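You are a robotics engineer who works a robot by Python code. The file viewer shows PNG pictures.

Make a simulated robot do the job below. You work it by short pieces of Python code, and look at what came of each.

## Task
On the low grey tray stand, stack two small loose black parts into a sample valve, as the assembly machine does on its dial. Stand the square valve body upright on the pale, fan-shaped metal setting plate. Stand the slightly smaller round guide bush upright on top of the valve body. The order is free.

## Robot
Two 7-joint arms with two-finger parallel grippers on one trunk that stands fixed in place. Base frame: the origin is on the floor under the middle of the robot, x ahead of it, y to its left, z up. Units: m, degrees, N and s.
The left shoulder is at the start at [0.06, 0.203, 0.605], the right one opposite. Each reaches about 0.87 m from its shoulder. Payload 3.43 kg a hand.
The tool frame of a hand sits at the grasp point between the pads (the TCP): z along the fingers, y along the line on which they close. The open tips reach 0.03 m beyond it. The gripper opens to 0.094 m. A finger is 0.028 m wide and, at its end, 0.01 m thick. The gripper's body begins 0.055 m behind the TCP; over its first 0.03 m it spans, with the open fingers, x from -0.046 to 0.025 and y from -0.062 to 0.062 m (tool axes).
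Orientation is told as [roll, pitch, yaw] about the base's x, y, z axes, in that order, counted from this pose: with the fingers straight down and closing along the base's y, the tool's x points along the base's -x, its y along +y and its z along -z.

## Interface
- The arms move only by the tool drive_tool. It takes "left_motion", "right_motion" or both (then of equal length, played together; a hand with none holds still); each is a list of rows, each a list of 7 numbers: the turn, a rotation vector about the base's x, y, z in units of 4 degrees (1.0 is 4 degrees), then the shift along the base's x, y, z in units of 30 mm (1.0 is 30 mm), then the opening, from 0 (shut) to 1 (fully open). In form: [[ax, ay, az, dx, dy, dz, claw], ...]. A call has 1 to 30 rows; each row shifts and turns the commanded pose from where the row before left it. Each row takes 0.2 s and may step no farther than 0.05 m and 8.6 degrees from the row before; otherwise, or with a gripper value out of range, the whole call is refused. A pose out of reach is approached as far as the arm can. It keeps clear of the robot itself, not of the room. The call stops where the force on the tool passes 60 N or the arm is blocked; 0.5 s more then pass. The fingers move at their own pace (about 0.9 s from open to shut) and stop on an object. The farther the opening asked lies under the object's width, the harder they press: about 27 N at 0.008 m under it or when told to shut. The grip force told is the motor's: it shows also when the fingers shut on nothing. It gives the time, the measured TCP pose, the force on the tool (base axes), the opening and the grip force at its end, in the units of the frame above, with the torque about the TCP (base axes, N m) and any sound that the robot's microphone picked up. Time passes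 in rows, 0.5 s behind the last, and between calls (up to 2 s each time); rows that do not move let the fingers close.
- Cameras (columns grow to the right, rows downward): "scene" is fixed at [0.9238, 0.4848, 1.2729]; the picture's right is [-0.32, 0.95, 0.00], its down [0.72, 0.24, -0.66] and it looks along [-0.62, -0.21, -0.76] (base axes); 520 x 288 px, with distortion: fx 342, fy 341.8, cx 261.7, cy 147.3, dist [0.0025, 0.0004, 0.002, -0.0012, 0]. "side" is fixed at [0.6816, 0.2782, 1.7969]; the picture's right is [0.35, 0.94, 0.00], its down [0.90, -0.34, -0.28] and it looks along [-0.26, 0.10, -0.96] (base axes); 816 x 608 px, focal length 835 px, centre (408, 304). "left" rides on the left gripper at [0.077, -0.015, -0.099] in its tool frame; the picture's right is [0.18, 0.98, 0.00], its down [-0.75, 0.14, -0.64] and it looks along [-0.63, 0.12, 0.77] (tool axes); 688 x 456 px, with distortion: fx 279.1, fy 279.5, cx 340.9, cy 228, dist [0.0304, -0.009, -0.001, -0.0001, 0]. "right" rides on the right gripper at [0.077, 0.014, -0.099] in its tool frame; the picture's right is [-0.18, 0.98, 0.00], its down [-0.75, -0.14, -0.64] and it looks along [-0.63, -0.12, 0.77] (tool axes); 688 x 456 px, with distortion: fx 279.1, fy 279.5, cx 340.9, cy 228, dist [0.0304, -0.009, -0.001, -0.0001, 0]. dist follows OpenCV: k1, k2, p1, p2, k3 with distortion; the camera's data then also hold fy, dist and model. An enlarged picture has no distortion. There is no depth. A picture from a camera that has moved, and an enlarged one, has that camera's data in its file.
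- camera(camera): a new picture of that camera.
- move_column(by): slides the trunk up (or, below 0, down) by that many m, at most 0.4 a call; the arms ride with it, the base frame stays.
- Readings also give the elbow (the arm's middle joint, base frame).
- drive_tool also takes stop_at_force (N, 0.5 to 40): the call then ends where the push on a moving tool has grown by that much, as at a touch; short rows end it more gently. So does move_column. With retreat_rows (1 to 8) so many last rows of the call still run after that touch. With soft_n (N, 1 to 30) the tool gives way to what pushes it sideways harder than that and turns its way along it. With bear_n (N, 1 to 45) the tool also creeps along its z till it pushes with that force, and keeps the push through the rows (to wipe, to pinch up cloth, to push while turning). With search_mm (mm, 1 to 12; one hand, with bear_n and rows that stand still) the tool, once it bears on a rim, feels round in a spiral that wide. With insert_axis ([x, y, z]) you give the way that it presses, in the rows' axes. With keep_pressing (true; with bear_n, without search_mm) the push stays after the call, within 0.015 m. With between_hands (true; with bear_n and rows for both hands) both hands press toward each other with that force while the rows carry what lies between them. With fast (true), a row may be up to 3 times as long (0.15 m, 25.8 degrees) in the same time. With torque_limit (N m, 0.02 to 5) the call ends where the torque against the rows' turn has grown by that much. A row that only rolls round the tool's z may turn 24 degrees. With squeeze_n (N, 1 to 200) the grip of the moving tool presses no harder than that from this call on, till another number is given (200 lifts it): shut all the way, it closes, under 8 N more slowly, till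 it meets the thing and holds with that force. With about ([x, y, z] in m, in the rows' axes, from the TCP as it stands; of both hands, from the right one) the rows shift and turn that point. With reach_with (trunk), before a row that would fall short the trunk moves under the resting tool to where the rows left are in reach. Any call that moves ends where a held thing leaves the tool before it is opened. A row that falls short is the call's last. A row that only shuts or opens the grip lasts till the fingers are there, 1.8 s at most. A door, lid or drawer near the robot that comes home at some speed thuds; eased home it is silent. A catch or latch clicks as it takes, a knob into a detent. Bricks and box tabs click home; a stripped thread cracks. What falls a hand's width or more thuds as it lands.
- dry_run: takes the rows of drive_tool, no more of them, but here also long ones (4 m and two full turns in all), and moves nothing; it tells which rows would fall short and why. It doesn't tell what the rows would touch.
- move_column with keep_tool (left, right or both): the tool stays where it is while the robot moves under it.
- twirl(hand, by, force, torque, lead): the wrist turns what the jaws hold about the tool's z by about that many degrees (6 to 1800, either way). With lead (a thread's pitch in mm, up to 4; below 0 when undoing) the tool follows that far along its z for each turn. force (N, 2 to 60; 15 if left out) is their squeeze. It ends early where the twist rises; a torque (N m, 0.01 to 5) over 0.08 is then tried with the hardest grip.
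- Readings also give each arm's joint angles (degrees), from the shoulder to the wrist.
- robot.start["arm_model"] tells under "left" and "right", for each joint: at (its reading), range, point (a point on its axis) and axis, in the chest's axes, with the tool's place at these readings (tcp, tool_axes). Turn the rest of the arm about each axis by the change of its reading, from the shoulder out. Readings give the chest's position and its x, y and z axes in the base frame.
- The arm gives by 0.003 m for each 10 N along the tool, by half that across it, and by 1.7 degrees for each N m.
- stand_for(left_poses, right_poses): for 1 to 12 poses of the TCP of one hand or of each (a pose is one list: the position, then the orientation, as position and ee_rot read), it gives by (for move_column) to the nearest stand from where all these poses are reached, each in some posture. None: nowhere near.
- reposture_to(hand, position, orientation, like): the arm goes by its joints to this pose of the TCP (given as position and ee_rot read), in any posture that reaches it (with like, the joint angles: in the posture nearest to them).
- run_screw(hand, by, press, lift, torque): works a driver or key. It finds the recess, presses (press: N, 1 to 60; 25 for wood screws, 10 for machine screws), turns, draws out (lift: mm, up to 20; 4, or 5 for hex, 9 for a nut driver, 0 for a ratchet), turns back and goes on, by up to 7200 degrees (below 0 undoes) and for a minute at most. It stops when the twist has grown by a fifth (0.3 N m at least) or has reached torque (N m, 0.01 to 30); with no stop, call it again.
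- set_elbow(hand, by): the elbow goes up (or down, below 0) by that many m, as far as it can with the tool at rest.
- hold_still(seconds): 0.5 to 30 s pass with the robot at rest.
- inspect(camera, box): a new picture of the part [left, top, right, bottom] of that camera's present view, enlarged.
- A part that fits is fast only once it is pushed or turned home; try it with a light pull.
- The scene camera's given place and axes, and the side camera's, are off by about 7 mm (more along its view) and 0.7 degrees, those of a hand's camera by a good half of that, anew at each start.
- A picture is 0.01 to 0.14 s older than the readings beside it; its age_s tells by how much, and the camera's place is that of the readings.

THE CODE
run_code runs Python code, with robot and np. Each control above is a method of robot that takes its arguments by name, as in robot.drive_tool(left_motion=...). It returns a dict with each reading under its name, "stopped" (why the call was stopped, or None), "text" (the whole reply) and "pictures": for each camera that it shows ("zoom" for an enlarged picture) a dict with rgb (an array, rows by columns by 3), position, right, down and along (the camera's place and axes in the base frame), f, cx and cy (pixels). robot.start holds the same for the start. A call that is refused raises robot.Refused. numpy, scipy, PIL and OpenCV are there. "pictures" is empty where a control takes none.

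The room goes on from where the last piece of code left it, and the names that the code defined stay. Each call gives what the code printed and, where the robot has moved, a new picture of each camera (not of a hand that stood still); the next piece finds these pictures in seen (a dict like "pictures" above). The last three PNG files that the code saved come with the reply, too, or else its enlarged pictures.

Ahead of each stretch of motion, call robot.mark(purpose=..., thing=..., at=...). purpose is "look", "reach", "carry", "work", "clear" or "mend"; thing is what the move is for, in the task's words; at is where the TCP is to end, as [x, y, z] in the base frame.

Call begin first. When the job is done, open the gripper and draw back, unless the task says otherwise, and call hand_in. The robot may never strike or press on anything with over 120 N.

Request:
begin()

```text
The code runs in /workdir/runs/start0.
clock: 0.0
left_position: [0.3565, 0.455, 0.8272]
left_ee_rot: [-0.2, 0.1, -0.1]
left_contact_force: [-0.5, -0.9, -1.2]
left_ft_torque: [0.01, -0.01, 0.0]
left_gripper_width: 0.0941
left_grasp_force: 0.0
left_joint angles: [17.6, -2.2, 0.8, 71.8, -19.7, 103.5, -22.6]
left_elbow: [0.0829, 0.3267, 0.9275]
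right_position: [0.3781, 0.0547, 0.8063]
right_ee_rot: [-0.1, 0.1, 0.0]
right_contact_force: [0.1, 1.1, -0.5]
right_ft_torque: [0.0, 0.02, 0.04]
right_gripper_width: 0.094
right_grasp_force: 0.0
right_joint angles: [-43.1, 25.0, 10.9, 72.0, -16.5, 99.6, 53.2]
right_elbow: [0.1836, -0.1864, 0.9266]
trunk travel left (down, up): [-0.16, 0.09]
chest position: [0.0016, 0.0007, 0.604]
chest axes: [[1.0, 0.0004, -0.0017], [-0.0004, 1.0, -0.0013], [0.0017, 0.0013, 1.0]]
at 0 s; pictures: scene, right, left, side
```

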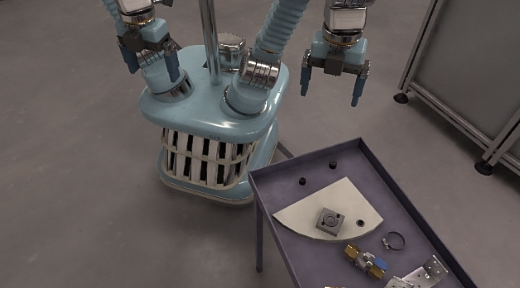

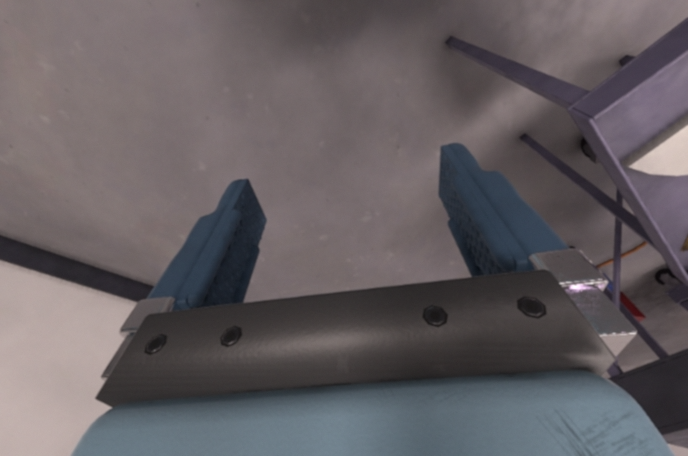

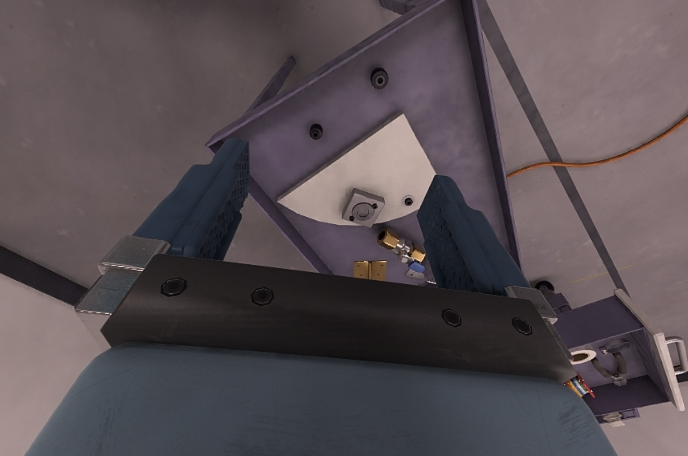

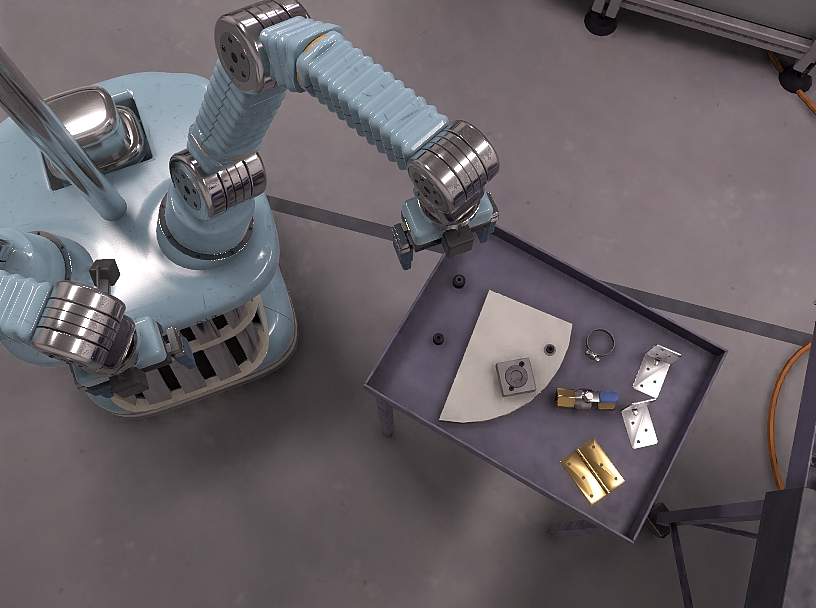

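```python
import cv2, numpy as np
from PIL import Image
print(robot.start.keys())
print(robot.start['arm_model'])
a=robot.inspect(camera='side', box=[410,250,590,430])
b=robot.inspect(camera='left', box=[290,50,430,240])
c=robot.inspect(camera='scene', box=[270,140,400,250])
for n,r in zip('abc',(a,b,c)):
    p=r['pictures']['zoom']; print({k:(v if k!='rgb' else v.shape) for k,v in p.items()})
    Image.fromarray(p['rgb']).save(n+'.png')
```

```text
dict_keys(['stopped', 'text', 'clock', 'left_position', 'left_ee_rot', 'left_contact_force', 'left_ft_torque', 'left_gripper_width', 'left_grasp_force', 'left_joint angles', 'left_elbow', 'right_position', 'right_ee_rot', 'right_contact_force', 'right_ft_torque', 'right_gripper_width', 'right_grasp_force', 'right_joint angles', 'right_elbow', 'trunk travel left (down, up)', 'chest position', 'chest axes', 'pictures', 'arm_model'])
{'left': {'at': [17.61, -2.18, 0.76, 71.83, -19.7, 103.46, -22.62], 'range': [[-129.0, 129.0], [-84.0, 118.0], [-147.0, 147.0], [2.0, 147.0], [-164.0, 164.0], [-115.0, 115.0], [-172.0, 172.0]], 'point': [[0.0592, 0.1467, -0.1507], [0.059, 0.202, 0.0014], [0.0551, 0.2361, 0.0985], [0.0809, 0.3259, 0.3228], [0.1596, 0.3721, 0.3801], [0.3529, 0.4527, 0.4308], [0.353, 0.4528, 0.3608]], 'axis': [[-0.0016, 0.3417, 0.9398], [-0.302, 0.8958, -0.3262], [0.0378, -0.3306, -0.943], [-0.2894, 0.8996, -0.327], [-0.897, -0.3741, -0.2355], [-0.3851, 0.9229, 0.0006], [-0.0023, -0.0016, 1.0]], 'slides': [False, False, False, False, False, False, False], 'tcp': [0.3533, 0.453, 0.2258], 'tool_axes': [[-1.0, -0.0004, -0.0023], [-0.0004, 1.0, 0.0016], [0.0023, 0.0016, -1.0]]}, 'right': {'at': [-43.14, 24.97, 10.9, 72.02, -16.54, 99.56, 53.23], 'range': [[-129.0, 129.0], [-84.0, 118.0], [-147.0, 147.0], [2.0, 147.0], [-164.0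, 164.0], [-115.0, 115.0], [-172.0, 172.0]], 'point': [[0.0592, -0.1479, -0.1511], [0.059, -0.2036, 0.0009], [0.0905, -0.2078, 0.0988], [0.1831, -0.1868, 0.3225], [0.2477, -0.1177, 0.3741], [0.3747, 0.0525, 0.4104], [0.3749, 0.0526, 0.3404]], 'axis': [[0.0016, 0.3441, -0.9389], [-0.6843, 0.6851, 0.2499], [0.3064, -0.0409, 0.951], [-0.797, 0.5352, 0.2798], [0.5896, 0.7899, 0.1686], [-0.8013, 0.5983, -0.0008], [0.0022, 0.0016, -1.0]], 'slides': [False, False, False, False, False, False, False], 'tcp': [0.3752, 0.0528, 0.2054], 'tool_axes': [[-1.0, -0.0003, -0.0022], [-0.0003, 1.0, 0.0016], [0.0022, 0.0016, -1.0]]}}
{'position': array([0.6816, 0.2782, 1.7969]), 'right': array([0.3496, 0.9369, 0.    ]), 'down': array([ 0.9007, -0.336 , -0.2754]), 'along': array([-0.258 ,  0.0963, -0.9613]), 'f': 2821.2, 'cx': 97.2, 'cy': 182.4, 'age_s': 0.077, 'rgb': (608, 816, 3)}
{'position': array([0.2783, 0.4407, 0.9255]), 'right': array([-1.844e-01,  9.829e-01, -4.000e-04]), 'down': array([0.7544, 0.1418, 0.641 ]), 'along': array([ 0.63  ,  0.118 , -0.7675]), 'f': 673.4, 'cx': 298.1, 'cy': 423.4, 'age_s': 0.029, 'rgb': (452, 688, 3)}
{'position': array([0.9238, 0.4848, 1.2729]), 'right': array([-0.3167,  0.9485,  0.    ]), 'down': array([ 0.7166,  0.2392, -0.6552]), 'along': array([-0.6215, -0.2075, -0.7555]), 'f': 897.6, 'cx': 67.3, 'cy': 19.5, 'age_s': 0.102, 'rgb': (289, 520, 3)}
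at 0 s; pictures: a.png, b.png, c.png
```

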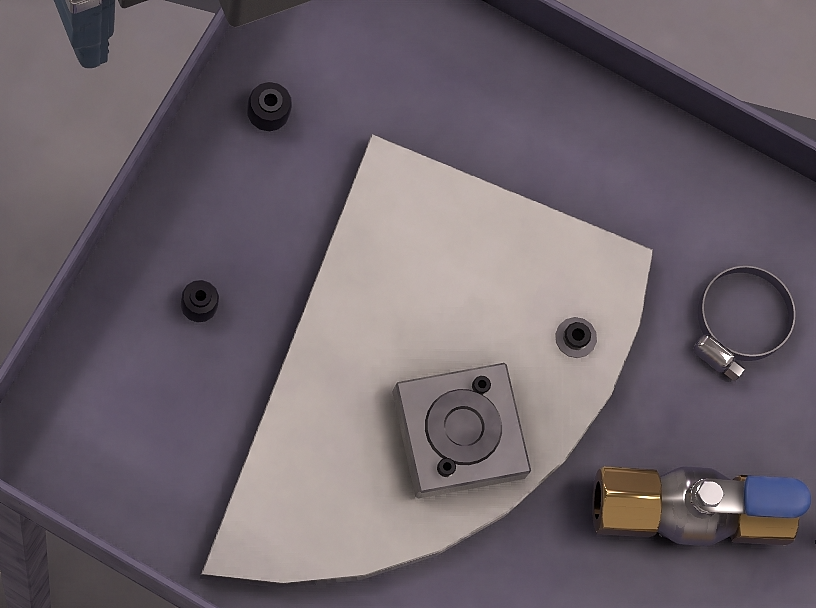

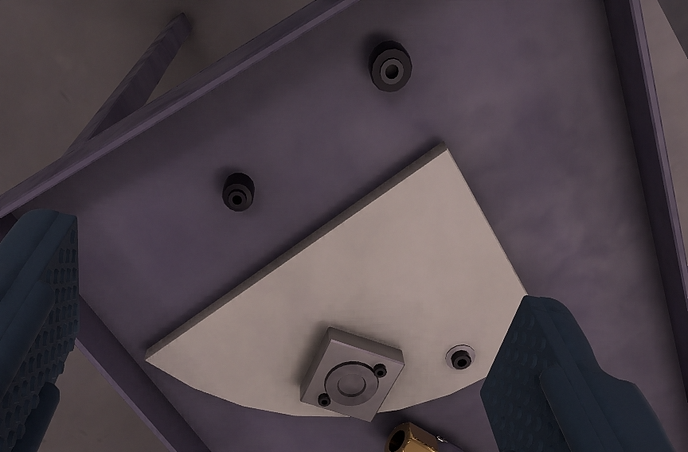

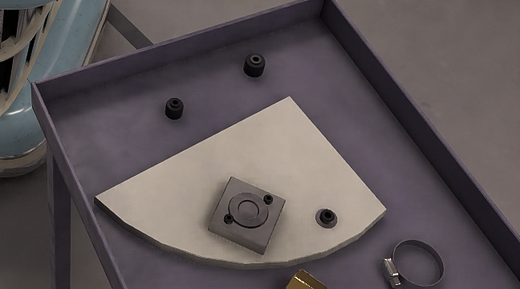

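```python
def zoom(cam,box,name=None):
    r=robot.inspect(camera=cam, box=box); p=r['pictures']['zoom']
    if name: Image.fromarray(p['rgb']).save(name+'.png')
    return p
def gam(im,g=0.55): return (255*(im/255.)**g).astype(np.uint8)
z1=zoom('side',[444,270,474,293]); z2=zoom('side',[423,328,453,351])
z3=zoom('left',[359,63,401,93]); z4=zoom('left',[295,117,337,147])
z5=zoom('scene',[318,157,348,174]); z6=zoom('scene',[288,173,318,190])
for z in (z1,z2,z3,z4,z5,z6): print(z['f'],z['cx'],z['cy'],z['rgb'].shape)
Image.fromarray(gam(np.hstack([z1['rgb'],z2['rgb']]))).save('a.png')
Image.fromarray(gam(np.hstack([z3['rgb'],z4['rgb']]))).save('b.png')
Image.fromarray(gam(np.hstack([z5['rgb'],z6['rgb']]))).save('c.png')
```

```text
13363.7 -408.0 664.0 (608, 816, 3)
13363.7 -72.0 -264.0 (608, 816, 3)
4302.2 -253.4 2510.9 (452, 688, 3)
4256.0 722.1 1680.2 (452, 688, 3)
5302.2 -846.2 -137.5 (289, 520, 3)
5302.2 -380.8 -385.9 (289, 520, 3)
at 0 s; pictures: a.png, b.png, c.png
```

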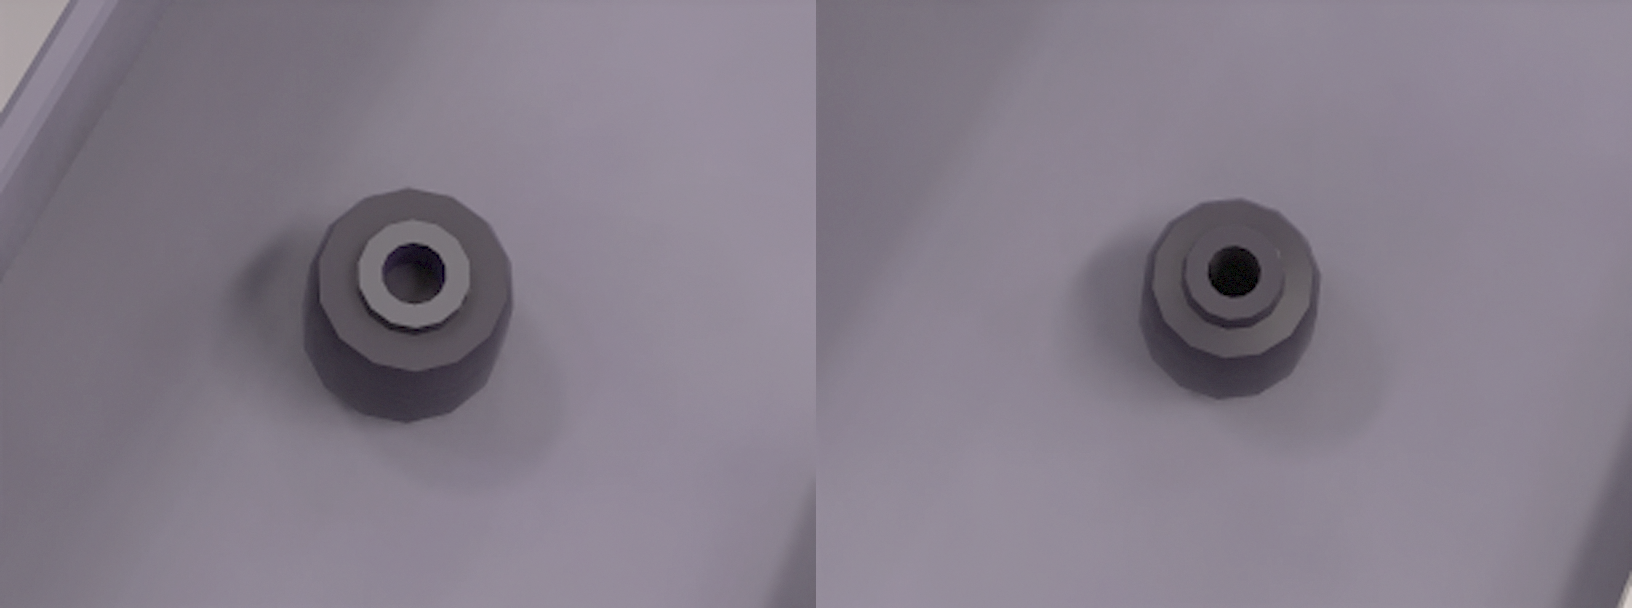

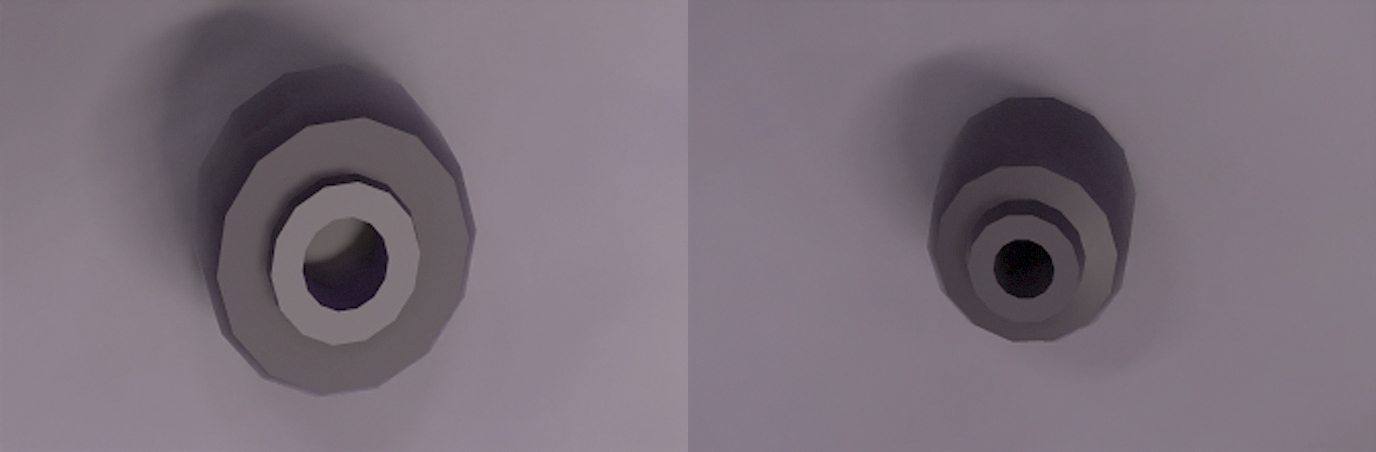

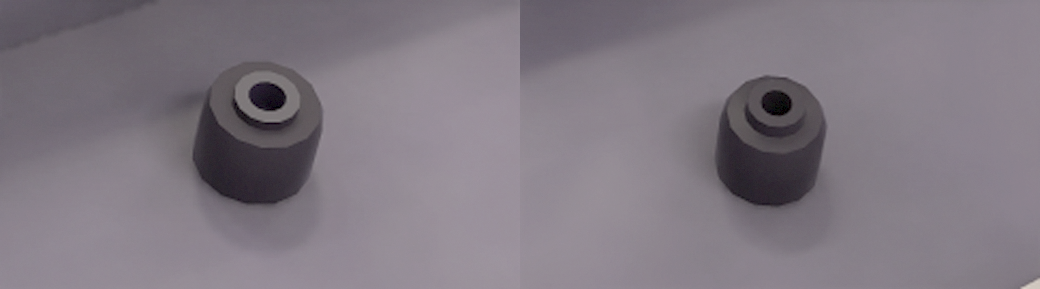

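```python
z7=zoom('side',[485,335,570,399]); z8=zoom('scene',[305,198,375,240]); z9=zoom('side',[350,220,740,550])
Image.fromarray(gam(z7['rgb'],.8)).save('a.png')
Image.fromarray(gam(z8['rgb'],.8)).resize((1040,578)).save('b.png')
Image.fromarray(gam(z9['rgb'],.8)).save('c.png')
for z in (z7,z8,z9): print(z['f'],z['cx'],z['cy'],z['rgb'].shape)
```

```text
7934.7 -727.2 -294.5 (608, 816, 3)
2353.1 -279.1 -348.2 (289, 520, 3)
1538.9 155.6 154.8 (608, 816, 3)
at 0 s; pictures: a.png, b.png, c.png
```

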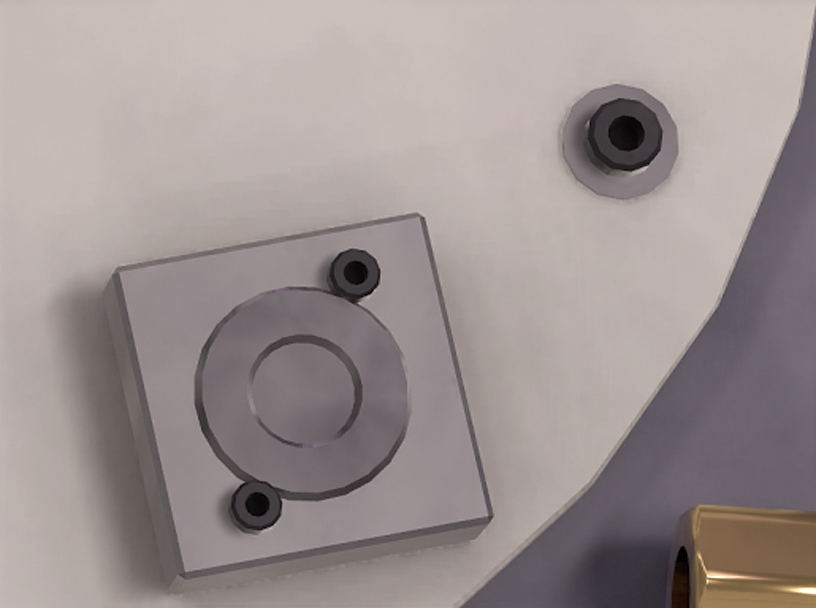

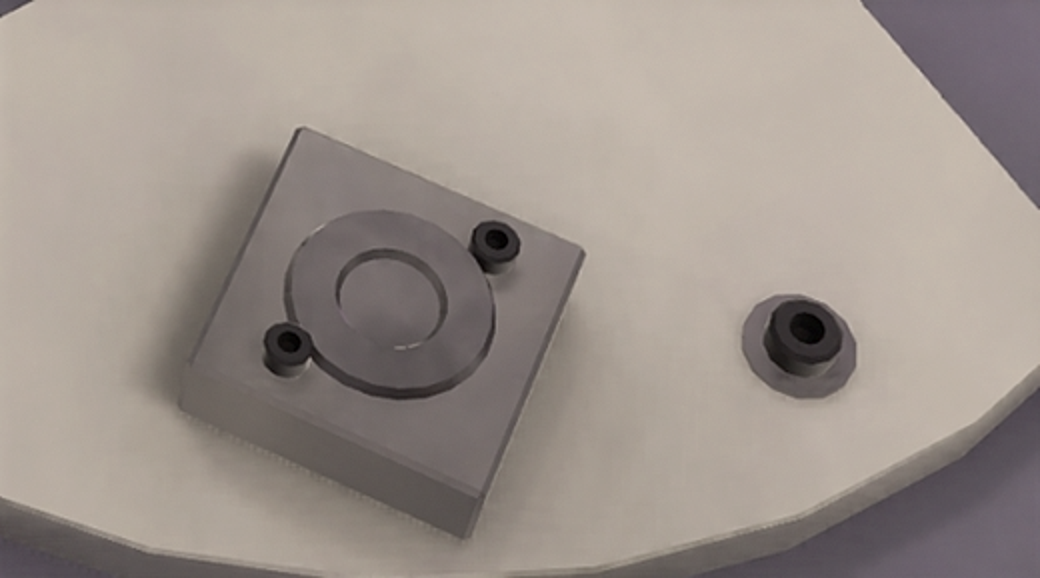

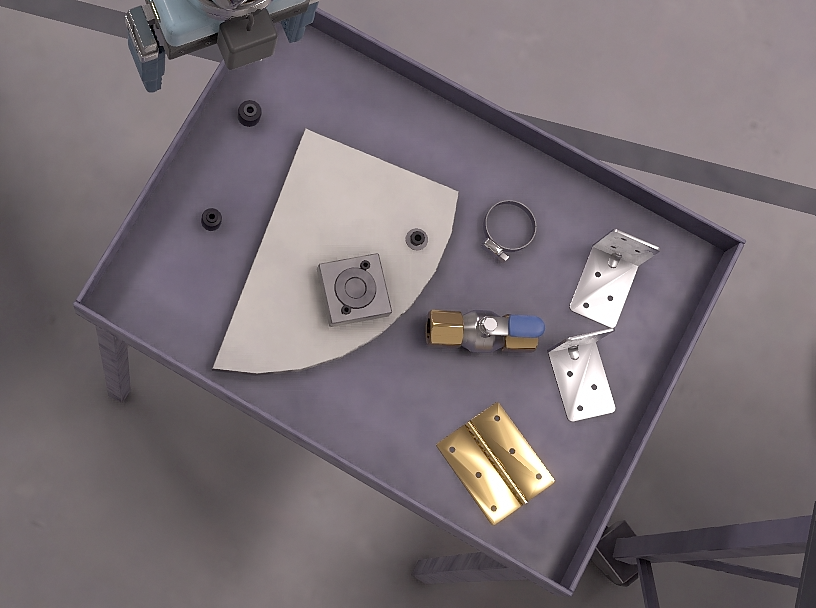

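```python
def ray(p,u,v):
    d=p['along']+p['right']*(u-p['cx'])/p['f']+p['down']*(v-p['cy'])/p['f']
    return np.array(p['position']),d/np.linalg.norm(d)
def tri(rs):
    A=np.zeros((3,3));b=np.zeros(3)
    for o,d in rs:
        M=np.eye(3)-np.outer(d,d);A+=M;b+=M@o
    x=np.linalg.solve(A,b)
    return x,[round(float(np.linalg.norm((np.eye(3)-np.outer(d,d))@(x-o))),4) for o,d in rs]
def onz(r,z):
    o,d=r; return o+d*(z-o[2])/d[2]
def proj(p,X):
    X=np.atleast_2d(X)-p['position']; w=X@p['along']
    return np.stack([p['cx']+p['f']*(X@p['right'])/w,p['cy']+p['f']*(X@p['down'])/w],1)
np.set_printoptions(precision=4,suppress=True)
A,B,C=[r['pictures']['zoom'] for r in (a,b,c)]
F={'big':[ray(z1,414,273),ray(z3,345.5,263.5),ray(z5,267,96)],
'small':[ray(z2,418,271),ray(z4,336,268),ray(z6,256,102)],
'apex':[ray(A,373,135),ray(B,447,149),ray(C,289,96)],
'c1':[ray(A,202,573),ray(B,146,359),ray(C,95,198)],
'screw':[ray(A,577.5,334),ray(B,461.5,361),ray(C,327,215)],
'nest':[ray(A,463.5,426),ray(B,351,383),ray(C,248,208)]}
for k,rs in F.items():
    print(k,tri(rs),tri(rs[:2])[0],tri(rs[1:])[0],tri(rs[::2])[0])
print('c2',tri([ray(A,652,250),ray(C,386,209)]))
print('traycorner',tri([ray(z9,76,304),ray(C,32,81)]))
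```

```text
big (array([0.345 , 0.4903, 0.5813]), [0.0034, 0.0069, 0.0036]) [0.3448 0.493  0.5758] [0.3444 0.4918 0.5823] [0.3471 0.4867 0.5837]
small (array([0.419 , 0.4278, 0.5781]), [0.0027, 0.0065, 0.0039]) [0.4194 0.4299 0.5738] [0.4188 0.4291 0.5791] [0.4203 0.4244 0.5811]
apex (array([0.3751, 0.5284, 0.5763]), [0.0035, 0.0065, 0.0031]) [0.3751 0.5307 0.5733] [0.3744 0.5299 0.5771] [0.3771 0.525  0.5783]
c1 (array([0.5352, 0.3844, 0.5694]), [0.0027, 0.0058, 0.0034]) [0.5349 0.3861 0.5691] [0.5361 0.3857 0.5697] [0.534  0.3815 0.5674]
screw (array([0.4936, 0.5783, 0.5804]), [0.0037, 0.0055, 0.0017]) [0.4934 0.5791 0.5806] [0.4933 0.58   0.5809] [0.4942 0.5757 0.5795]
nest (array([0.5155, 0.5128, 0.5907]), [0.0033, 0.0054, 0.0023]) [0.516  0.5142 0.589 ] [0.5149 0.5143 0.5914] [0.5165 0.5099 0.5922]
c2 (array([0.4697, 0.6236, 0.5755]), [0.0015, 0.0015])
traycorner (array([0.4545, 0.2952, 0.6035]), [0.0017, 0.0017])
at 0 s; pictures: none, as the robot has not moved
```

```python
P0=robot.camera(camera='left'); print(P0['text']); print({k:(v if k!='rgb' else v.shape) for k,v in P0['pictures']['left'].items()})
fL0=zoom('left',[170,125,290,204]); fR0=zoom('left',[385,160,505,239])
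Image.fromarray(gam(np.hstack([fL0['rgb'],fR0['rgb']]))).save('a.png')
ap0=zoom('left',[373,95,433,135]); c10=zoom('left',[255,180,315,220]); sc0=zoom('left',[379,182,439,222]); ne0=zoom('left',[328,184,398,230])
Image.fromarray(gam(np.vstack([np.hstack([ap0['rgb'],c10['rgb']]),np.hstack([sc0['rgb'],ne0['rgb']])]),.7)).save('b.png')
```

```text
taken
{'position': array([0.2783, 0.4407, 0.9255]), 'right': array([-0.1844,  0.9829, -0.0004]), 'down': array([0.7544, 0.1418, 0.641 ]), 'along': array([ 0.63  ,  0.118 , -0.7675]), 'f': 279.1, 'cx': 340.9, 'cy': 228.0, 'fy': 279.5, 'dist': array([ 0.0304, -0.009 , -0.001 , -0.0001,  0.    ]), 'model': 'radial', 'age_s': 0.029, 'rgb': (456, 688, 3)}
at 0 s; pictures: a.png, b.png
```

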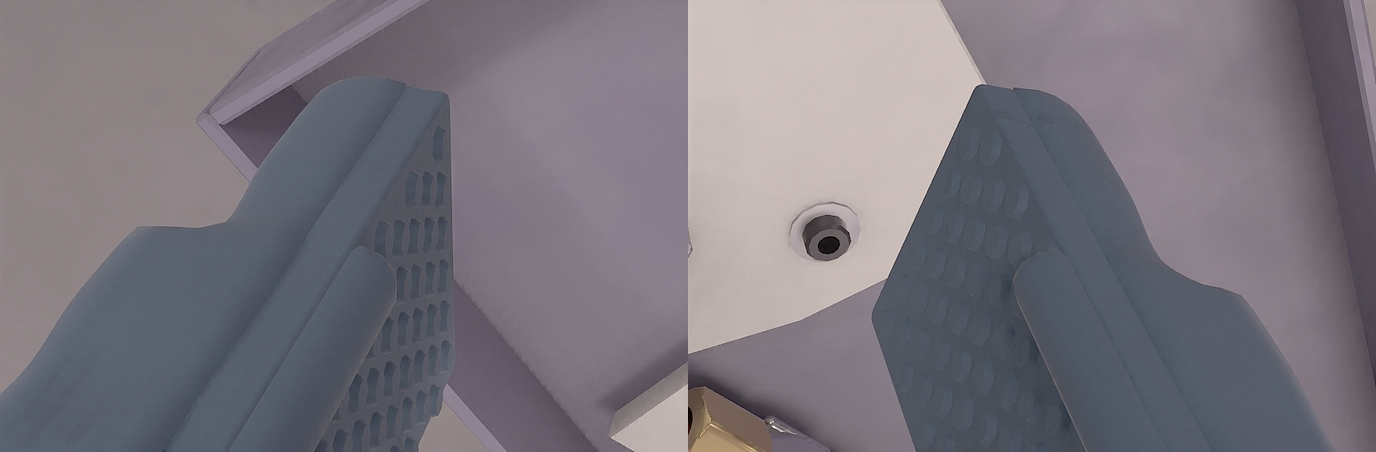

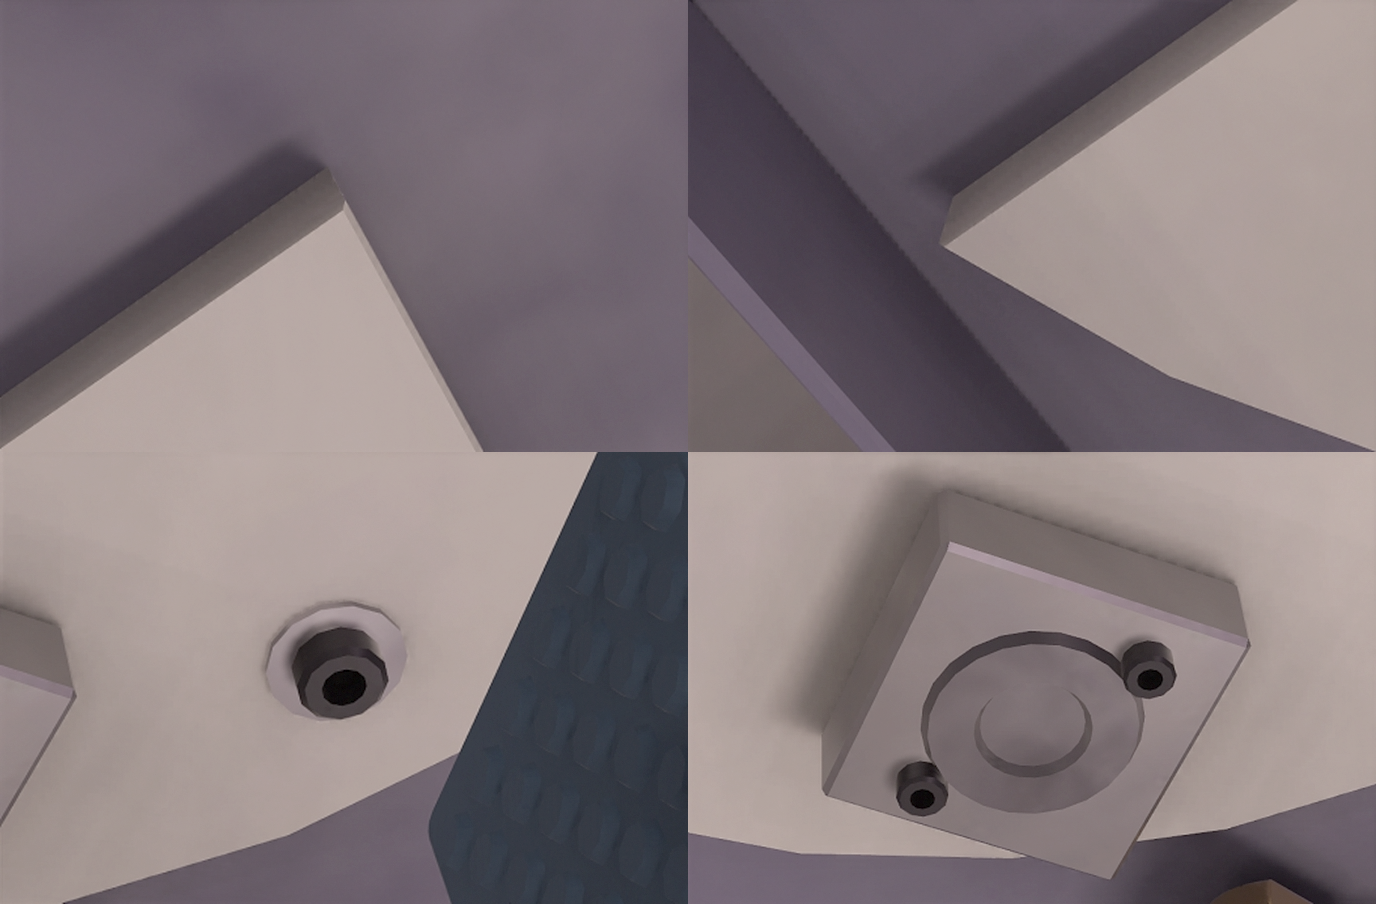

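```python
from scipy.spatial.transform import Rotation as Rot
R0=np.diag([-1.,1,-1])
def Rtool(e): return Rot.from_euler('xyz',e,degrees=True).as_matrix()@R0
S=robot.start
p0=np.array(S['left_position']); Rs=Rtool(S['left_ee_rot'])
print(S['left_position'],S['left_ee_rot'])
pc=P0['pictures']['left']
print(Rs.T@(pc['position']-p0), Rs.T@pc['right'],Rs.T@pc['down'],Rs.T@pc['along'])
def toolray(p,u,v,pos,R):
    o,d=ray(p,u,v); return R.T@(o-pos),R.T@d
def ony(r,y):
    o,d=r; return o+d*(y-o[1])/d[1]
for z,u,v,y in [(fL0,449,92,-.047),(fL0,455,365,-.047),(fR0,290,85,.047),(fR0,184,317,.047),(fL0,395,275,-.047),(fR0,326,275,.047)]:
    print(ony(toolray(z,u,v,p0,Rs),y))
g1=zoom('scene',[285,45,395,112],'a'); g2=zoom('side',[380,195,510,285],'b');g3=zoom('scene',[100,25,210,92],'c')
print(onz(ray(z9,76,304),.6035),onz(ray(z9,222,62),.6035), tri([ray(A,0,400),ray(C,32,81)]))
```

```text
[0.3565, 0.455, 0.8272] [-0.2, 0.1, -0.1]
[ 0.0783 -0.0148 -0.0981] [ 0.1861  0.9826 -0.0027] [-0.753   0.1409 -0.6428] [-0.6311  0.1218  0.766 ]
[ 0.0177 -0.047   0.0293]
[-0.009  -0.047   0.0292]
[0.0165 0.047  0.0306]
[-0.0104  0.047   0.0307]
[ 0.0103 -0.047   0.0119]
[0.0104 0.047  0.0098]
[0.4536 0.2966 0.6035] [0.3061 0.4765 0.6035] (array([0.4495, 0.3096, 0.6109]), [0.0175, 0.0175])
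at 0 s; pictures: a.png, b.png, c.png
```

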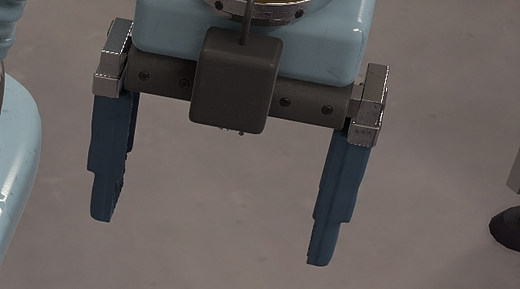

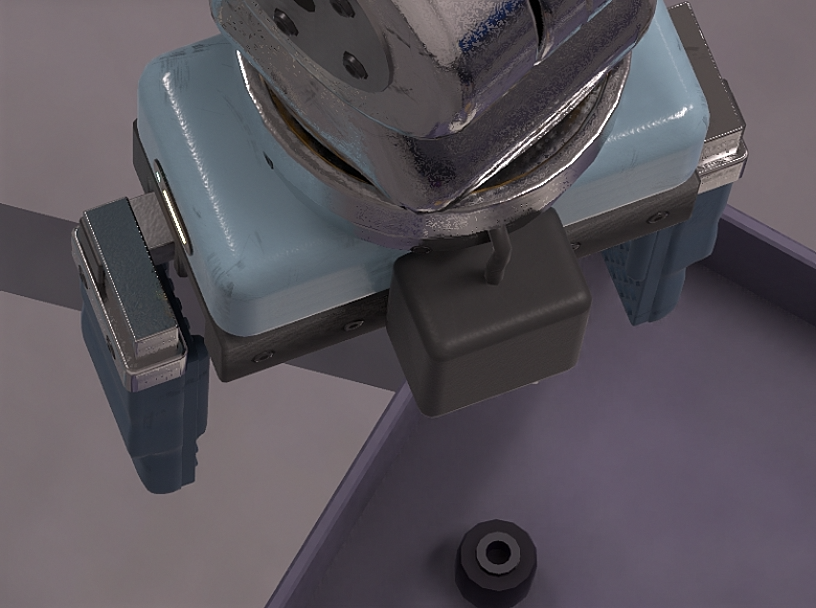

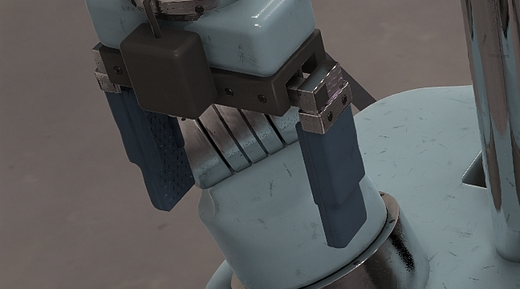

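```python
cur=dict(S)
def ease(n):
    t=np.linspace(0,1,n+1); return t*t*(3-2*t)
def rows_line(dp,drot,n,c0,c1):
    s=ease(n); ds=np.diff(s)
    return [[*(np.array(drot)*d/4),*(np.array(dp)*d/0.03),float(c0+(c1-c0)*s[i+1])] for i,d in enumerate(ds)]
def drot_to(e):
    return Rot.from_matrix(Rtool(e)@Rtool(cur['left_ee_rot']).T).as_rotvec(degrees=True)
def show(r):
    for k in ('stopped','clock','left_position','left_ee_rot','left_contact_force','left_ft_torque','left_gripper_width','left_grasp_force','left_joint angles'): print(k,r.get(k))
def drive(rows,**kw):
    global cur
    rows=[[float(x) for x in r] for r in rows]
    r=robot.drive_tool(left_motion=rows,**kw); cur=r; show(r); return r
YAW=35
tgt=np.array([0.346,0.493,0.655])
rows=rows_line(tgt-np.array(cur['left_position']),drot_to([0,0,YAW]),9,1,0.52)
print(robot.dry_run(left_motion=[[float(x) for x in r] for r in rows])['text'])
robot.mark(purpose='reach',thing='valve body',at=tgt.tolist())
r1=drive(rows)
```

```text
every row is in reach
stopped None
clock 3.0
left_position [0.3443, 0.4936, 0.6576]
left_ee_rot [0.5, 0.1, 35.2]
left_contact_force [0.4, 0.4, 0.2]
left_ft_torque [0.02, 0.0, 0.02]
left_gripper_width 0.0476
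left_grasp_force 0.0
left_joint angles [25.2, -3.0, -7.1, 99.9, -18.5, 72.9, 6.7]
at 3 s; pictures: scene, left, side
```

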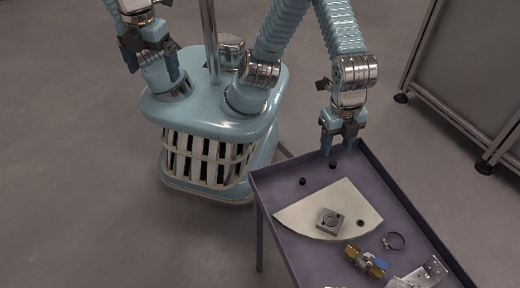

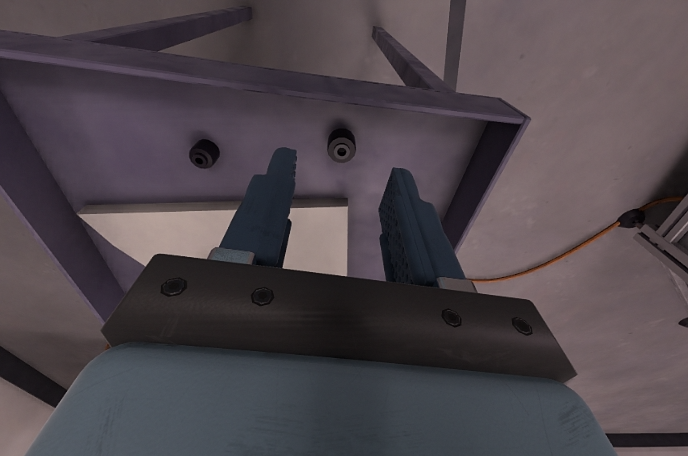

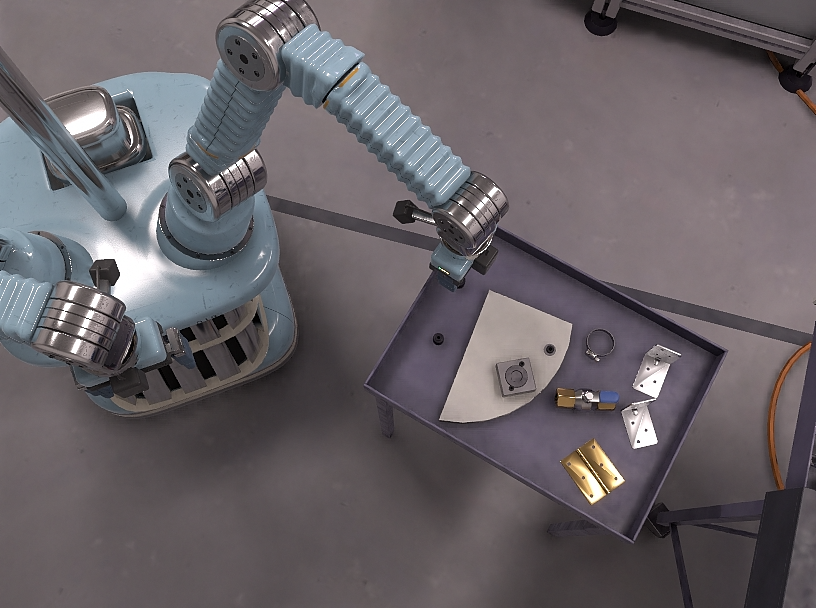

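```python
def zc(cam,u,v,w):
    asp={'left':452/688,'side':608/816,'scene':289/520}[cam]
    return zoom(cam,[int(u-w/2),int(v-w*asp/2),int(u+w/2),int(v+w*asp/2)])
def sheet(zs,name,g=.6):
    rows=[np.hstack([z['rgb'] for z in zs[i:i+2]]) for i in range(0,len(zs),2)]
    Image.fromarray(gam(np.vstack(rows),g)).save(name+'.png')
big1=zc('left',342,146,64); sm1=zc('left',205,154,64); ap1=zc('left',346,202,60); c11=zc('left',85,210,60)
fL1=zc('left',280,175,110); fR1=zc('left',405,195,110)
sheet([big1,sm1,ap1,c11],'a'); sheet([fL1,fR1],'b')
s1=zc('scene',335,155,86); Image.fromarray(gam(s1['rgb'])).resize((1040,578),Image.LANCZOS).save('c.png')
p1=np.array(r1['left_position']);R1=Rtool(r1['left_ee_rot'])
for pc in (seen['left'],big1): print(R1.T@(pc['position']-p1), R1.T@pc['right'],R1.T@pc['down'],R1.T@pc['along'])
```

```text
[ 0.0783 -0.0133 -0.0992] [0.1833 0.983  0.0007] [-0.7538  0.1409 -0.6418] [-0.6311  0.1172  0.7669]
[ 0.0783 -0.0133 -0.0992] [0.1833 0.983  0.0007] [-0.7538  0.1409 -0.6418] [-0.6311  0.1172  0.7669]
at 3 s; pictures: a.png, b.png, c.png
```

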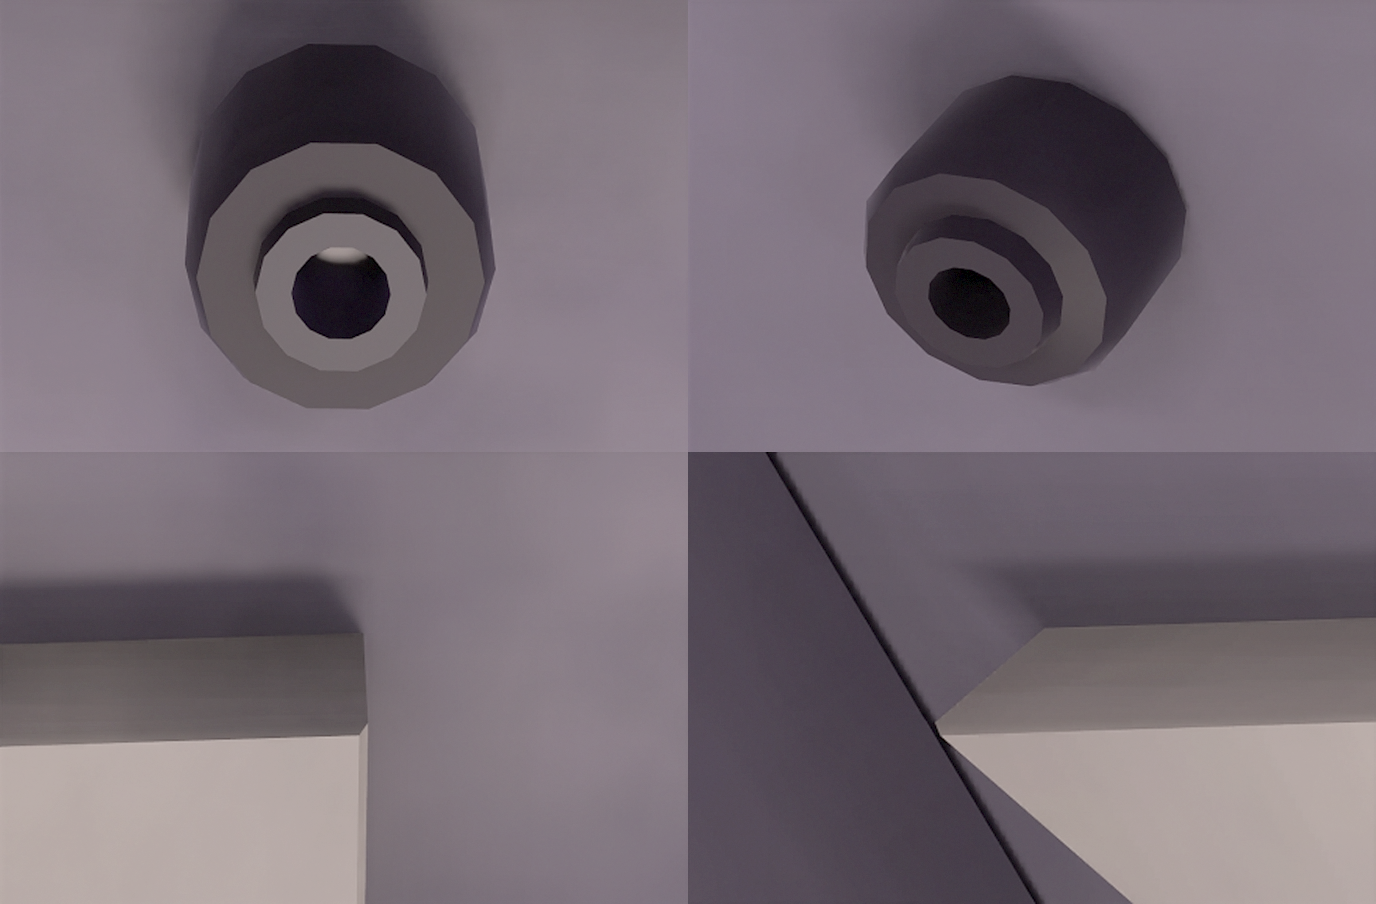

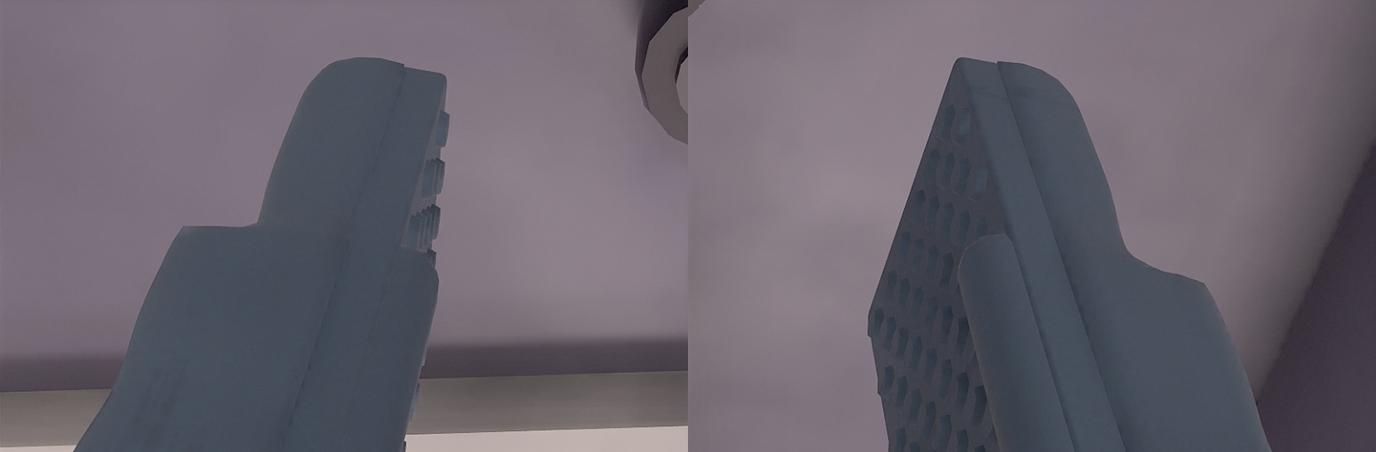

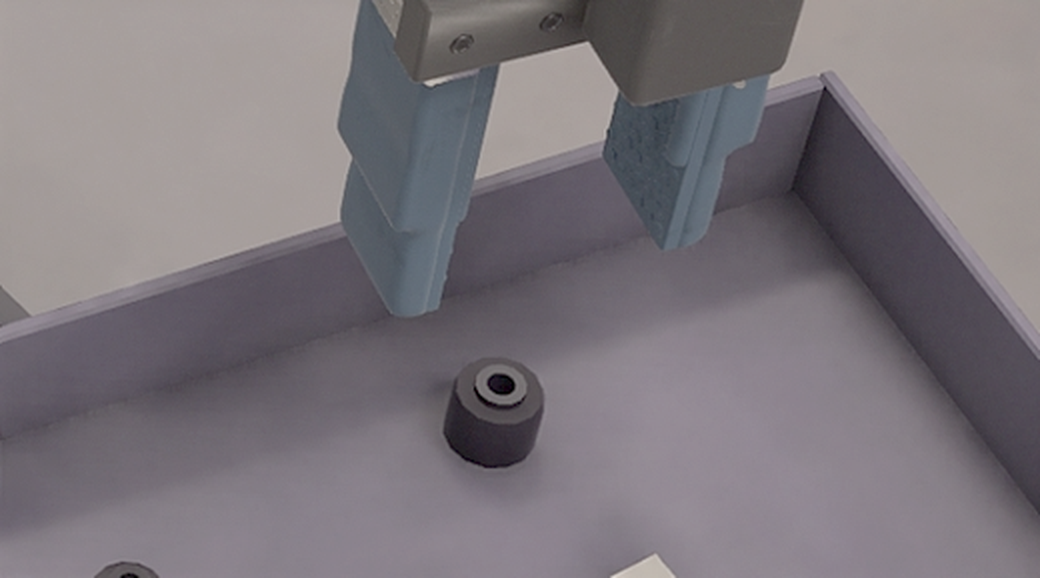

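```python
from scipy.optimize import least_squares
mp=np.array([0.0774,-0.01455,-0.0988]); mr=np.array([0.1847,0.9828,0]); ma=np.array([-0.6311,0.1186,0.7666]); mr/=np.linalg.norm(mr); ma-=mr*(ma@mr); ma/=np.linalg.norm(ma)
MR=np.stack([mr,np.cross(ma,mr),ma],1)
def camR(p):
    M=np.stack([p['right'],p['down'],p['along']],1); u,_,vt=np.linalg.svd(M); return u@vt
def toolpose(p):
    R=camR(p)@MR.T; return np.array(p['position'])-R@mp,R
for z in (z3,big1):
    t,R=toolpose(z); print(t,Rot.from_matrix(R@R0.T).as_euler('xyz',degrees=True))
obs=[('big','side',z1,414,273),('big','left',z3,345.5,263.5),('big','scene',z5,267,96),('big','left',big1,341,292),
('small','side',z2,418,271),('small','left',z4,336,268),('small','scene',z6,256,102),('small','left',sm1,281,303),
('apex','side',A,373,135),('apex','left',ap0,345,203),('apex','scene',C,289,96),('apex','left',ap1,367,272),
('apexb','left',ap0,329,168),('apexb','left',ap1,363,181),
('c1','side',A,202,573),('c1','left',c10,253,243),('c1','scene',C,95,198),('c1','left',c11,248,272),
('c1b','left',c10,264,197),('c1b','left',c11,357,177),
('screw','side',z7,626,133),('screw','left',sc0,344,235),('screw','scene',z8,403,163),
('s1','side',z7,355.5,272),('s1','left',ne0,462,227),('s1','scene',z8,248,120),
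('s2','side',z7,257,504),('s2','left',ne0,234,346),('s2','scene',z8,144,171)]
# finger corners: (pic,u,v,sx,sy,width)
fobs=[(fL0,450,90,1,-1,.0941),(fR0,289,83,1,1,.0941),(fR0,183,317,-1,1,.0941),(fL1,447,73,1,-1,.0476),(fR1,270,56,1,1,.0476),(fR1,181,318,-1,1,.0476)]
def campose(x,cam,p):
    i={'left':0,'side':6,'scene':12}[cam]; R=camR(p)
    return np.array(p['position'])+R@x[i:i+3], R@Rot.from_rotvec(x[i+3:i+6]).as_matrix()
def pj(x,cam,p,X):
    o,R=campose(x,cam,p); c=(np.atleast_2d(X)-o)@R
    return np.stack([p['cx']+p['f']*c[:,0]/c[:,2],p['cy']+p['f']*c[:,1]/c[:,2]],1)
def BA():
    names=list(dict.fromkeys(o[0] for o in obs))
    X0=np.concatenate([tri([ray(o[2],o[3],o[4]) for o in obs if o[0]==n])[0] for n in names])
    def res(x):
        r=[x[0:3]/.003,x[3:6]/.005,x[6:9]/.006,x[9:12]/.009,x[12:15]/.006,x[15:18]/.009,[(x[18]-.014)/.0007,(x[19]-.0005)/.0007,(x[20]-.03)/.0007]]
        for n,cam,p,u,v in obs:
            k=21+3*names.index(n); r.append((pj(x,cam,p,x[k:k+3])[0]-[u,v])/p['f']/(0.0012 if cam=='left' else 0.0005))
        for p,u,v,sx,sy,w in fobs:
            t,R=toolpose(p); X=t+R@np.array([sx*x[18],sy*(w/2+x[19]),x[20]])
            r.append((pj(x,'left',p,X)[0]-[u,v])/p['f']/0.002)
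        return np.concatenate(r)
    s=least_squares(res,np.concatenate([np.zeros(18),[.014,.0005,.03],X0]),x_scale=0.001)
    sd=np.sqrt(np.diag(np.linalg.inv(s.jac.T@s.jac)))
    print('cost',s.cost,'max',abs(s.fun).max()); print(s.x[:21].reshape(-1,3))
    for i,n in enumerate(names): print(n,s.x[21+3*i:24+3*i],sd[21+3*i:24+3*i])
    return s.x,{n:s.x[21+3*i:24+3*i] for i,n in enumerate(names)}
xx,PT=BA()
```

```text
[0.3556 0.4552 0.8266] [-0.0361  0.0813 -0.0157]
[0.3429 0.494  0.658 ] [ 0.4592  0.1164 35.1165]
cost 7.567672857614368 max 1.3114084441181508
[[-0.0004  0.0026 -0.0009]
 [ 0.002   0.0033 -0.0029]
 [ 0.0016 -0.0005 -0.006 ]
 [ 0.0036  0.0055 -0.0015]
 [ 0.0068 -0.003   0.0058]
 [-0.0031  0.0067  0.0118]
 [ 0.0138  0.001   0.0302]]
big [0.3446 0.4975 0.5823] [0.0006 0.0007 0.0019]
small [0.4186 0.4348 0.5826] [0.0008 0.0006 0.0017]
apex [0.3744 0.5358 0.5762] [0.0007 0.0008 0.0018]
apexb [0.3748 0.5363 0.5637] [0.0009 0.0012 0.0025]
c1 [0.5344 0.3909 0.5761] [0.0012 0.0008 0.0018]
c1b [0.5339 0.3908 0.5653] [0.0019 0.0008 0.0023]
screw [0.4941 0.5851 0.5834] [0.0011 0.001  0.0018]
s1 [0.502  0.5337 0.597 ] [0.0011 0.0009 0.0018]
s2 [0.5301 0.5053 0.597 ] [0.0011 0.0009 0.0018]
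at 3 s; pictures: none, as the robot has not moved
```

```python
def cray(cam,p,u,v):
    o,R=campose(xx,cam,p); d=R@np.array([(u-p['cx'])/p['f'],(v-p['cy'])/p['f'],1]); return o,d/np.linalg.norm(d)
def ring(cam,p,pts,c):
    f=lambda q:[np.linalg.norm(onz(cray(cam,p,u,v),q[0])[:2]-c[:2])-q[1] for u,v in pts]
    s=least_squares(f,[c[2],.008],x_scale=.001); return s.x,np.abs(s.fun).max()
def zat(cam,p,pts,c,r):
    f=lambda q:[np.linalg.norm(onz(cray(cam,p,u,v),q[0])[:2]-c[:2])-r for u,v in pts]
    s=least_squares(f,[c[2]-.01],x_scale=.001); return s.x,np.abs(s.fun).max()
print('big collar',ring('left',big1,[(257,290),(426,293),(324,213),(360,214),(322,371),(360,371)],PT['big']))
print('big bore',ring('left',big1,[(292,291),(390,292),(331,247),(351,338)],PT['big']))
print('big shoulder',ring('left',big1,[(197,276),(484,279),(311,142),(376,144),(306,407),(369,408)],PT['big']))
print('big base',ring('left',big1,[(308,44),(376,45),(245,72),(436,75),(476,127)],PT['big']))
print('small bore',ring('left',sm1,[(240,293),(322,315),(275,267),(290,339)],PT['small']))
print('small shoulder',ring('left',sm1,[(252,174),(301,180),(393,249),(418,298),(343,385),(291,379),(179,265),(211,185)],PT['small']))
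print('small base',ring('left',sm1,[(326,75),(383,83),(481,160),(498,210),(273,92)],PT['small']))
for r in (.0100,.0105,.011): print(r,zat('left',big1,[(308,44),(376,45),(245,72),(436,75),(476,127)],PT['big'],r))
print('widths side',208/z1['f']*np.dot(PT['big']-z1['position'],z1['along']),180/z1['f']*np.dot(PT['small']-z1['position'],z1['along']))
```

```text
big collar (array([0.5825, 0.0054]), np.float64(5.578890729643696e-05))
big bore (array([0.5824, 0.0031]), np.float64(4.556896905012807e-05))
big shoulder (array([0.5804, 0.0092]), np.float64(4.2242172222910906e-05))
big base (array([0.5662, 0.0101]), np.float64(4.5104376683853184e-05))
small bore (array([0.5825, 0.0025]), np.float64(8.118622573786635e-05))
small shoulder (array([0.5796, 0.0075]), np.float64(0.00017377583103954462))
small base (array([0.5659, 0.0084]), np.float64(7.890353089346804e-05))
0.01 (array([0.5659]), np.float64(5.0651129489898486e-05))
0.0105 (array([0.5675]), np.float64(0.0002476669473291497))
0.011 (array([0.5692]), np.float64(0.0005084315894633446))
widths side 0.019854380025085824 0.016840526165968508
at 3 s; pictures: none, as the robot has not moved
```

```python
def now():
    p=robot.camera(camera='left')['pictures']['left']; t,R=toolpose(p)
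    print('tool',t,Rot.from_matrix(R@R0.T).as_euler('xyz',degrees=True)); return t,R
def dr(R,e): return Rot.from_matrix(Rtool(e)@R.T).as_rotvec(degrees=True)
t,R=now()
tgt=np.array([PT['big'][0],PT['big'][1],0.6002])
robot.mark(purpose='reach',thing='valve body',at=tgt.tolist())
r2=drive(rows_line(tgt-t,dr(R,[0,0,YAW]),7,0.52,0.42))
t,R=now()
big2=zc('left',338,203,70); fL2=zc('left',290,175,110); fR2=zc('left',395,195,110); sm2=zc('left',150,200,80)
sheet([big2,sm2,fL2,fR2],'a')
s2=zc('scene',333,160,60); Image.fromarray(gam(s2['rgb'])).resize((1040,578),Image.LANCZOS).save('c.png')
print(pj(xx,'left',big2,PT['big']),pj(xx,'left',sm2,PT['small']))
```

```text
tool [0.3429 0.494  0.658 ] [ 0.4592  0.1164 35.1165]
stopped None
clock 4.7
left_position [0.3452, 0.4947, 0.597]
left_ee_rot [0.0, -0.2, 35.0]
left_contact_force [0.5, 0.1, -0.3]
left_ft_torque [0.0, -0.01, 0.0]
left_gripper_width 0.0404
left_grasp_force 0.0
left_joint angles [26.7, -0.2, -9.1, 106.8, -18.3, 62.2, 6.3]
tool [0.3444 0.496  0.5973] [-0.0167 -0.3216 35.1606]
[[390.4939 198.9198]] [[358.8555 312.9201]]
at 5 s; pictures: scene, left, side, a.png, c.png
```

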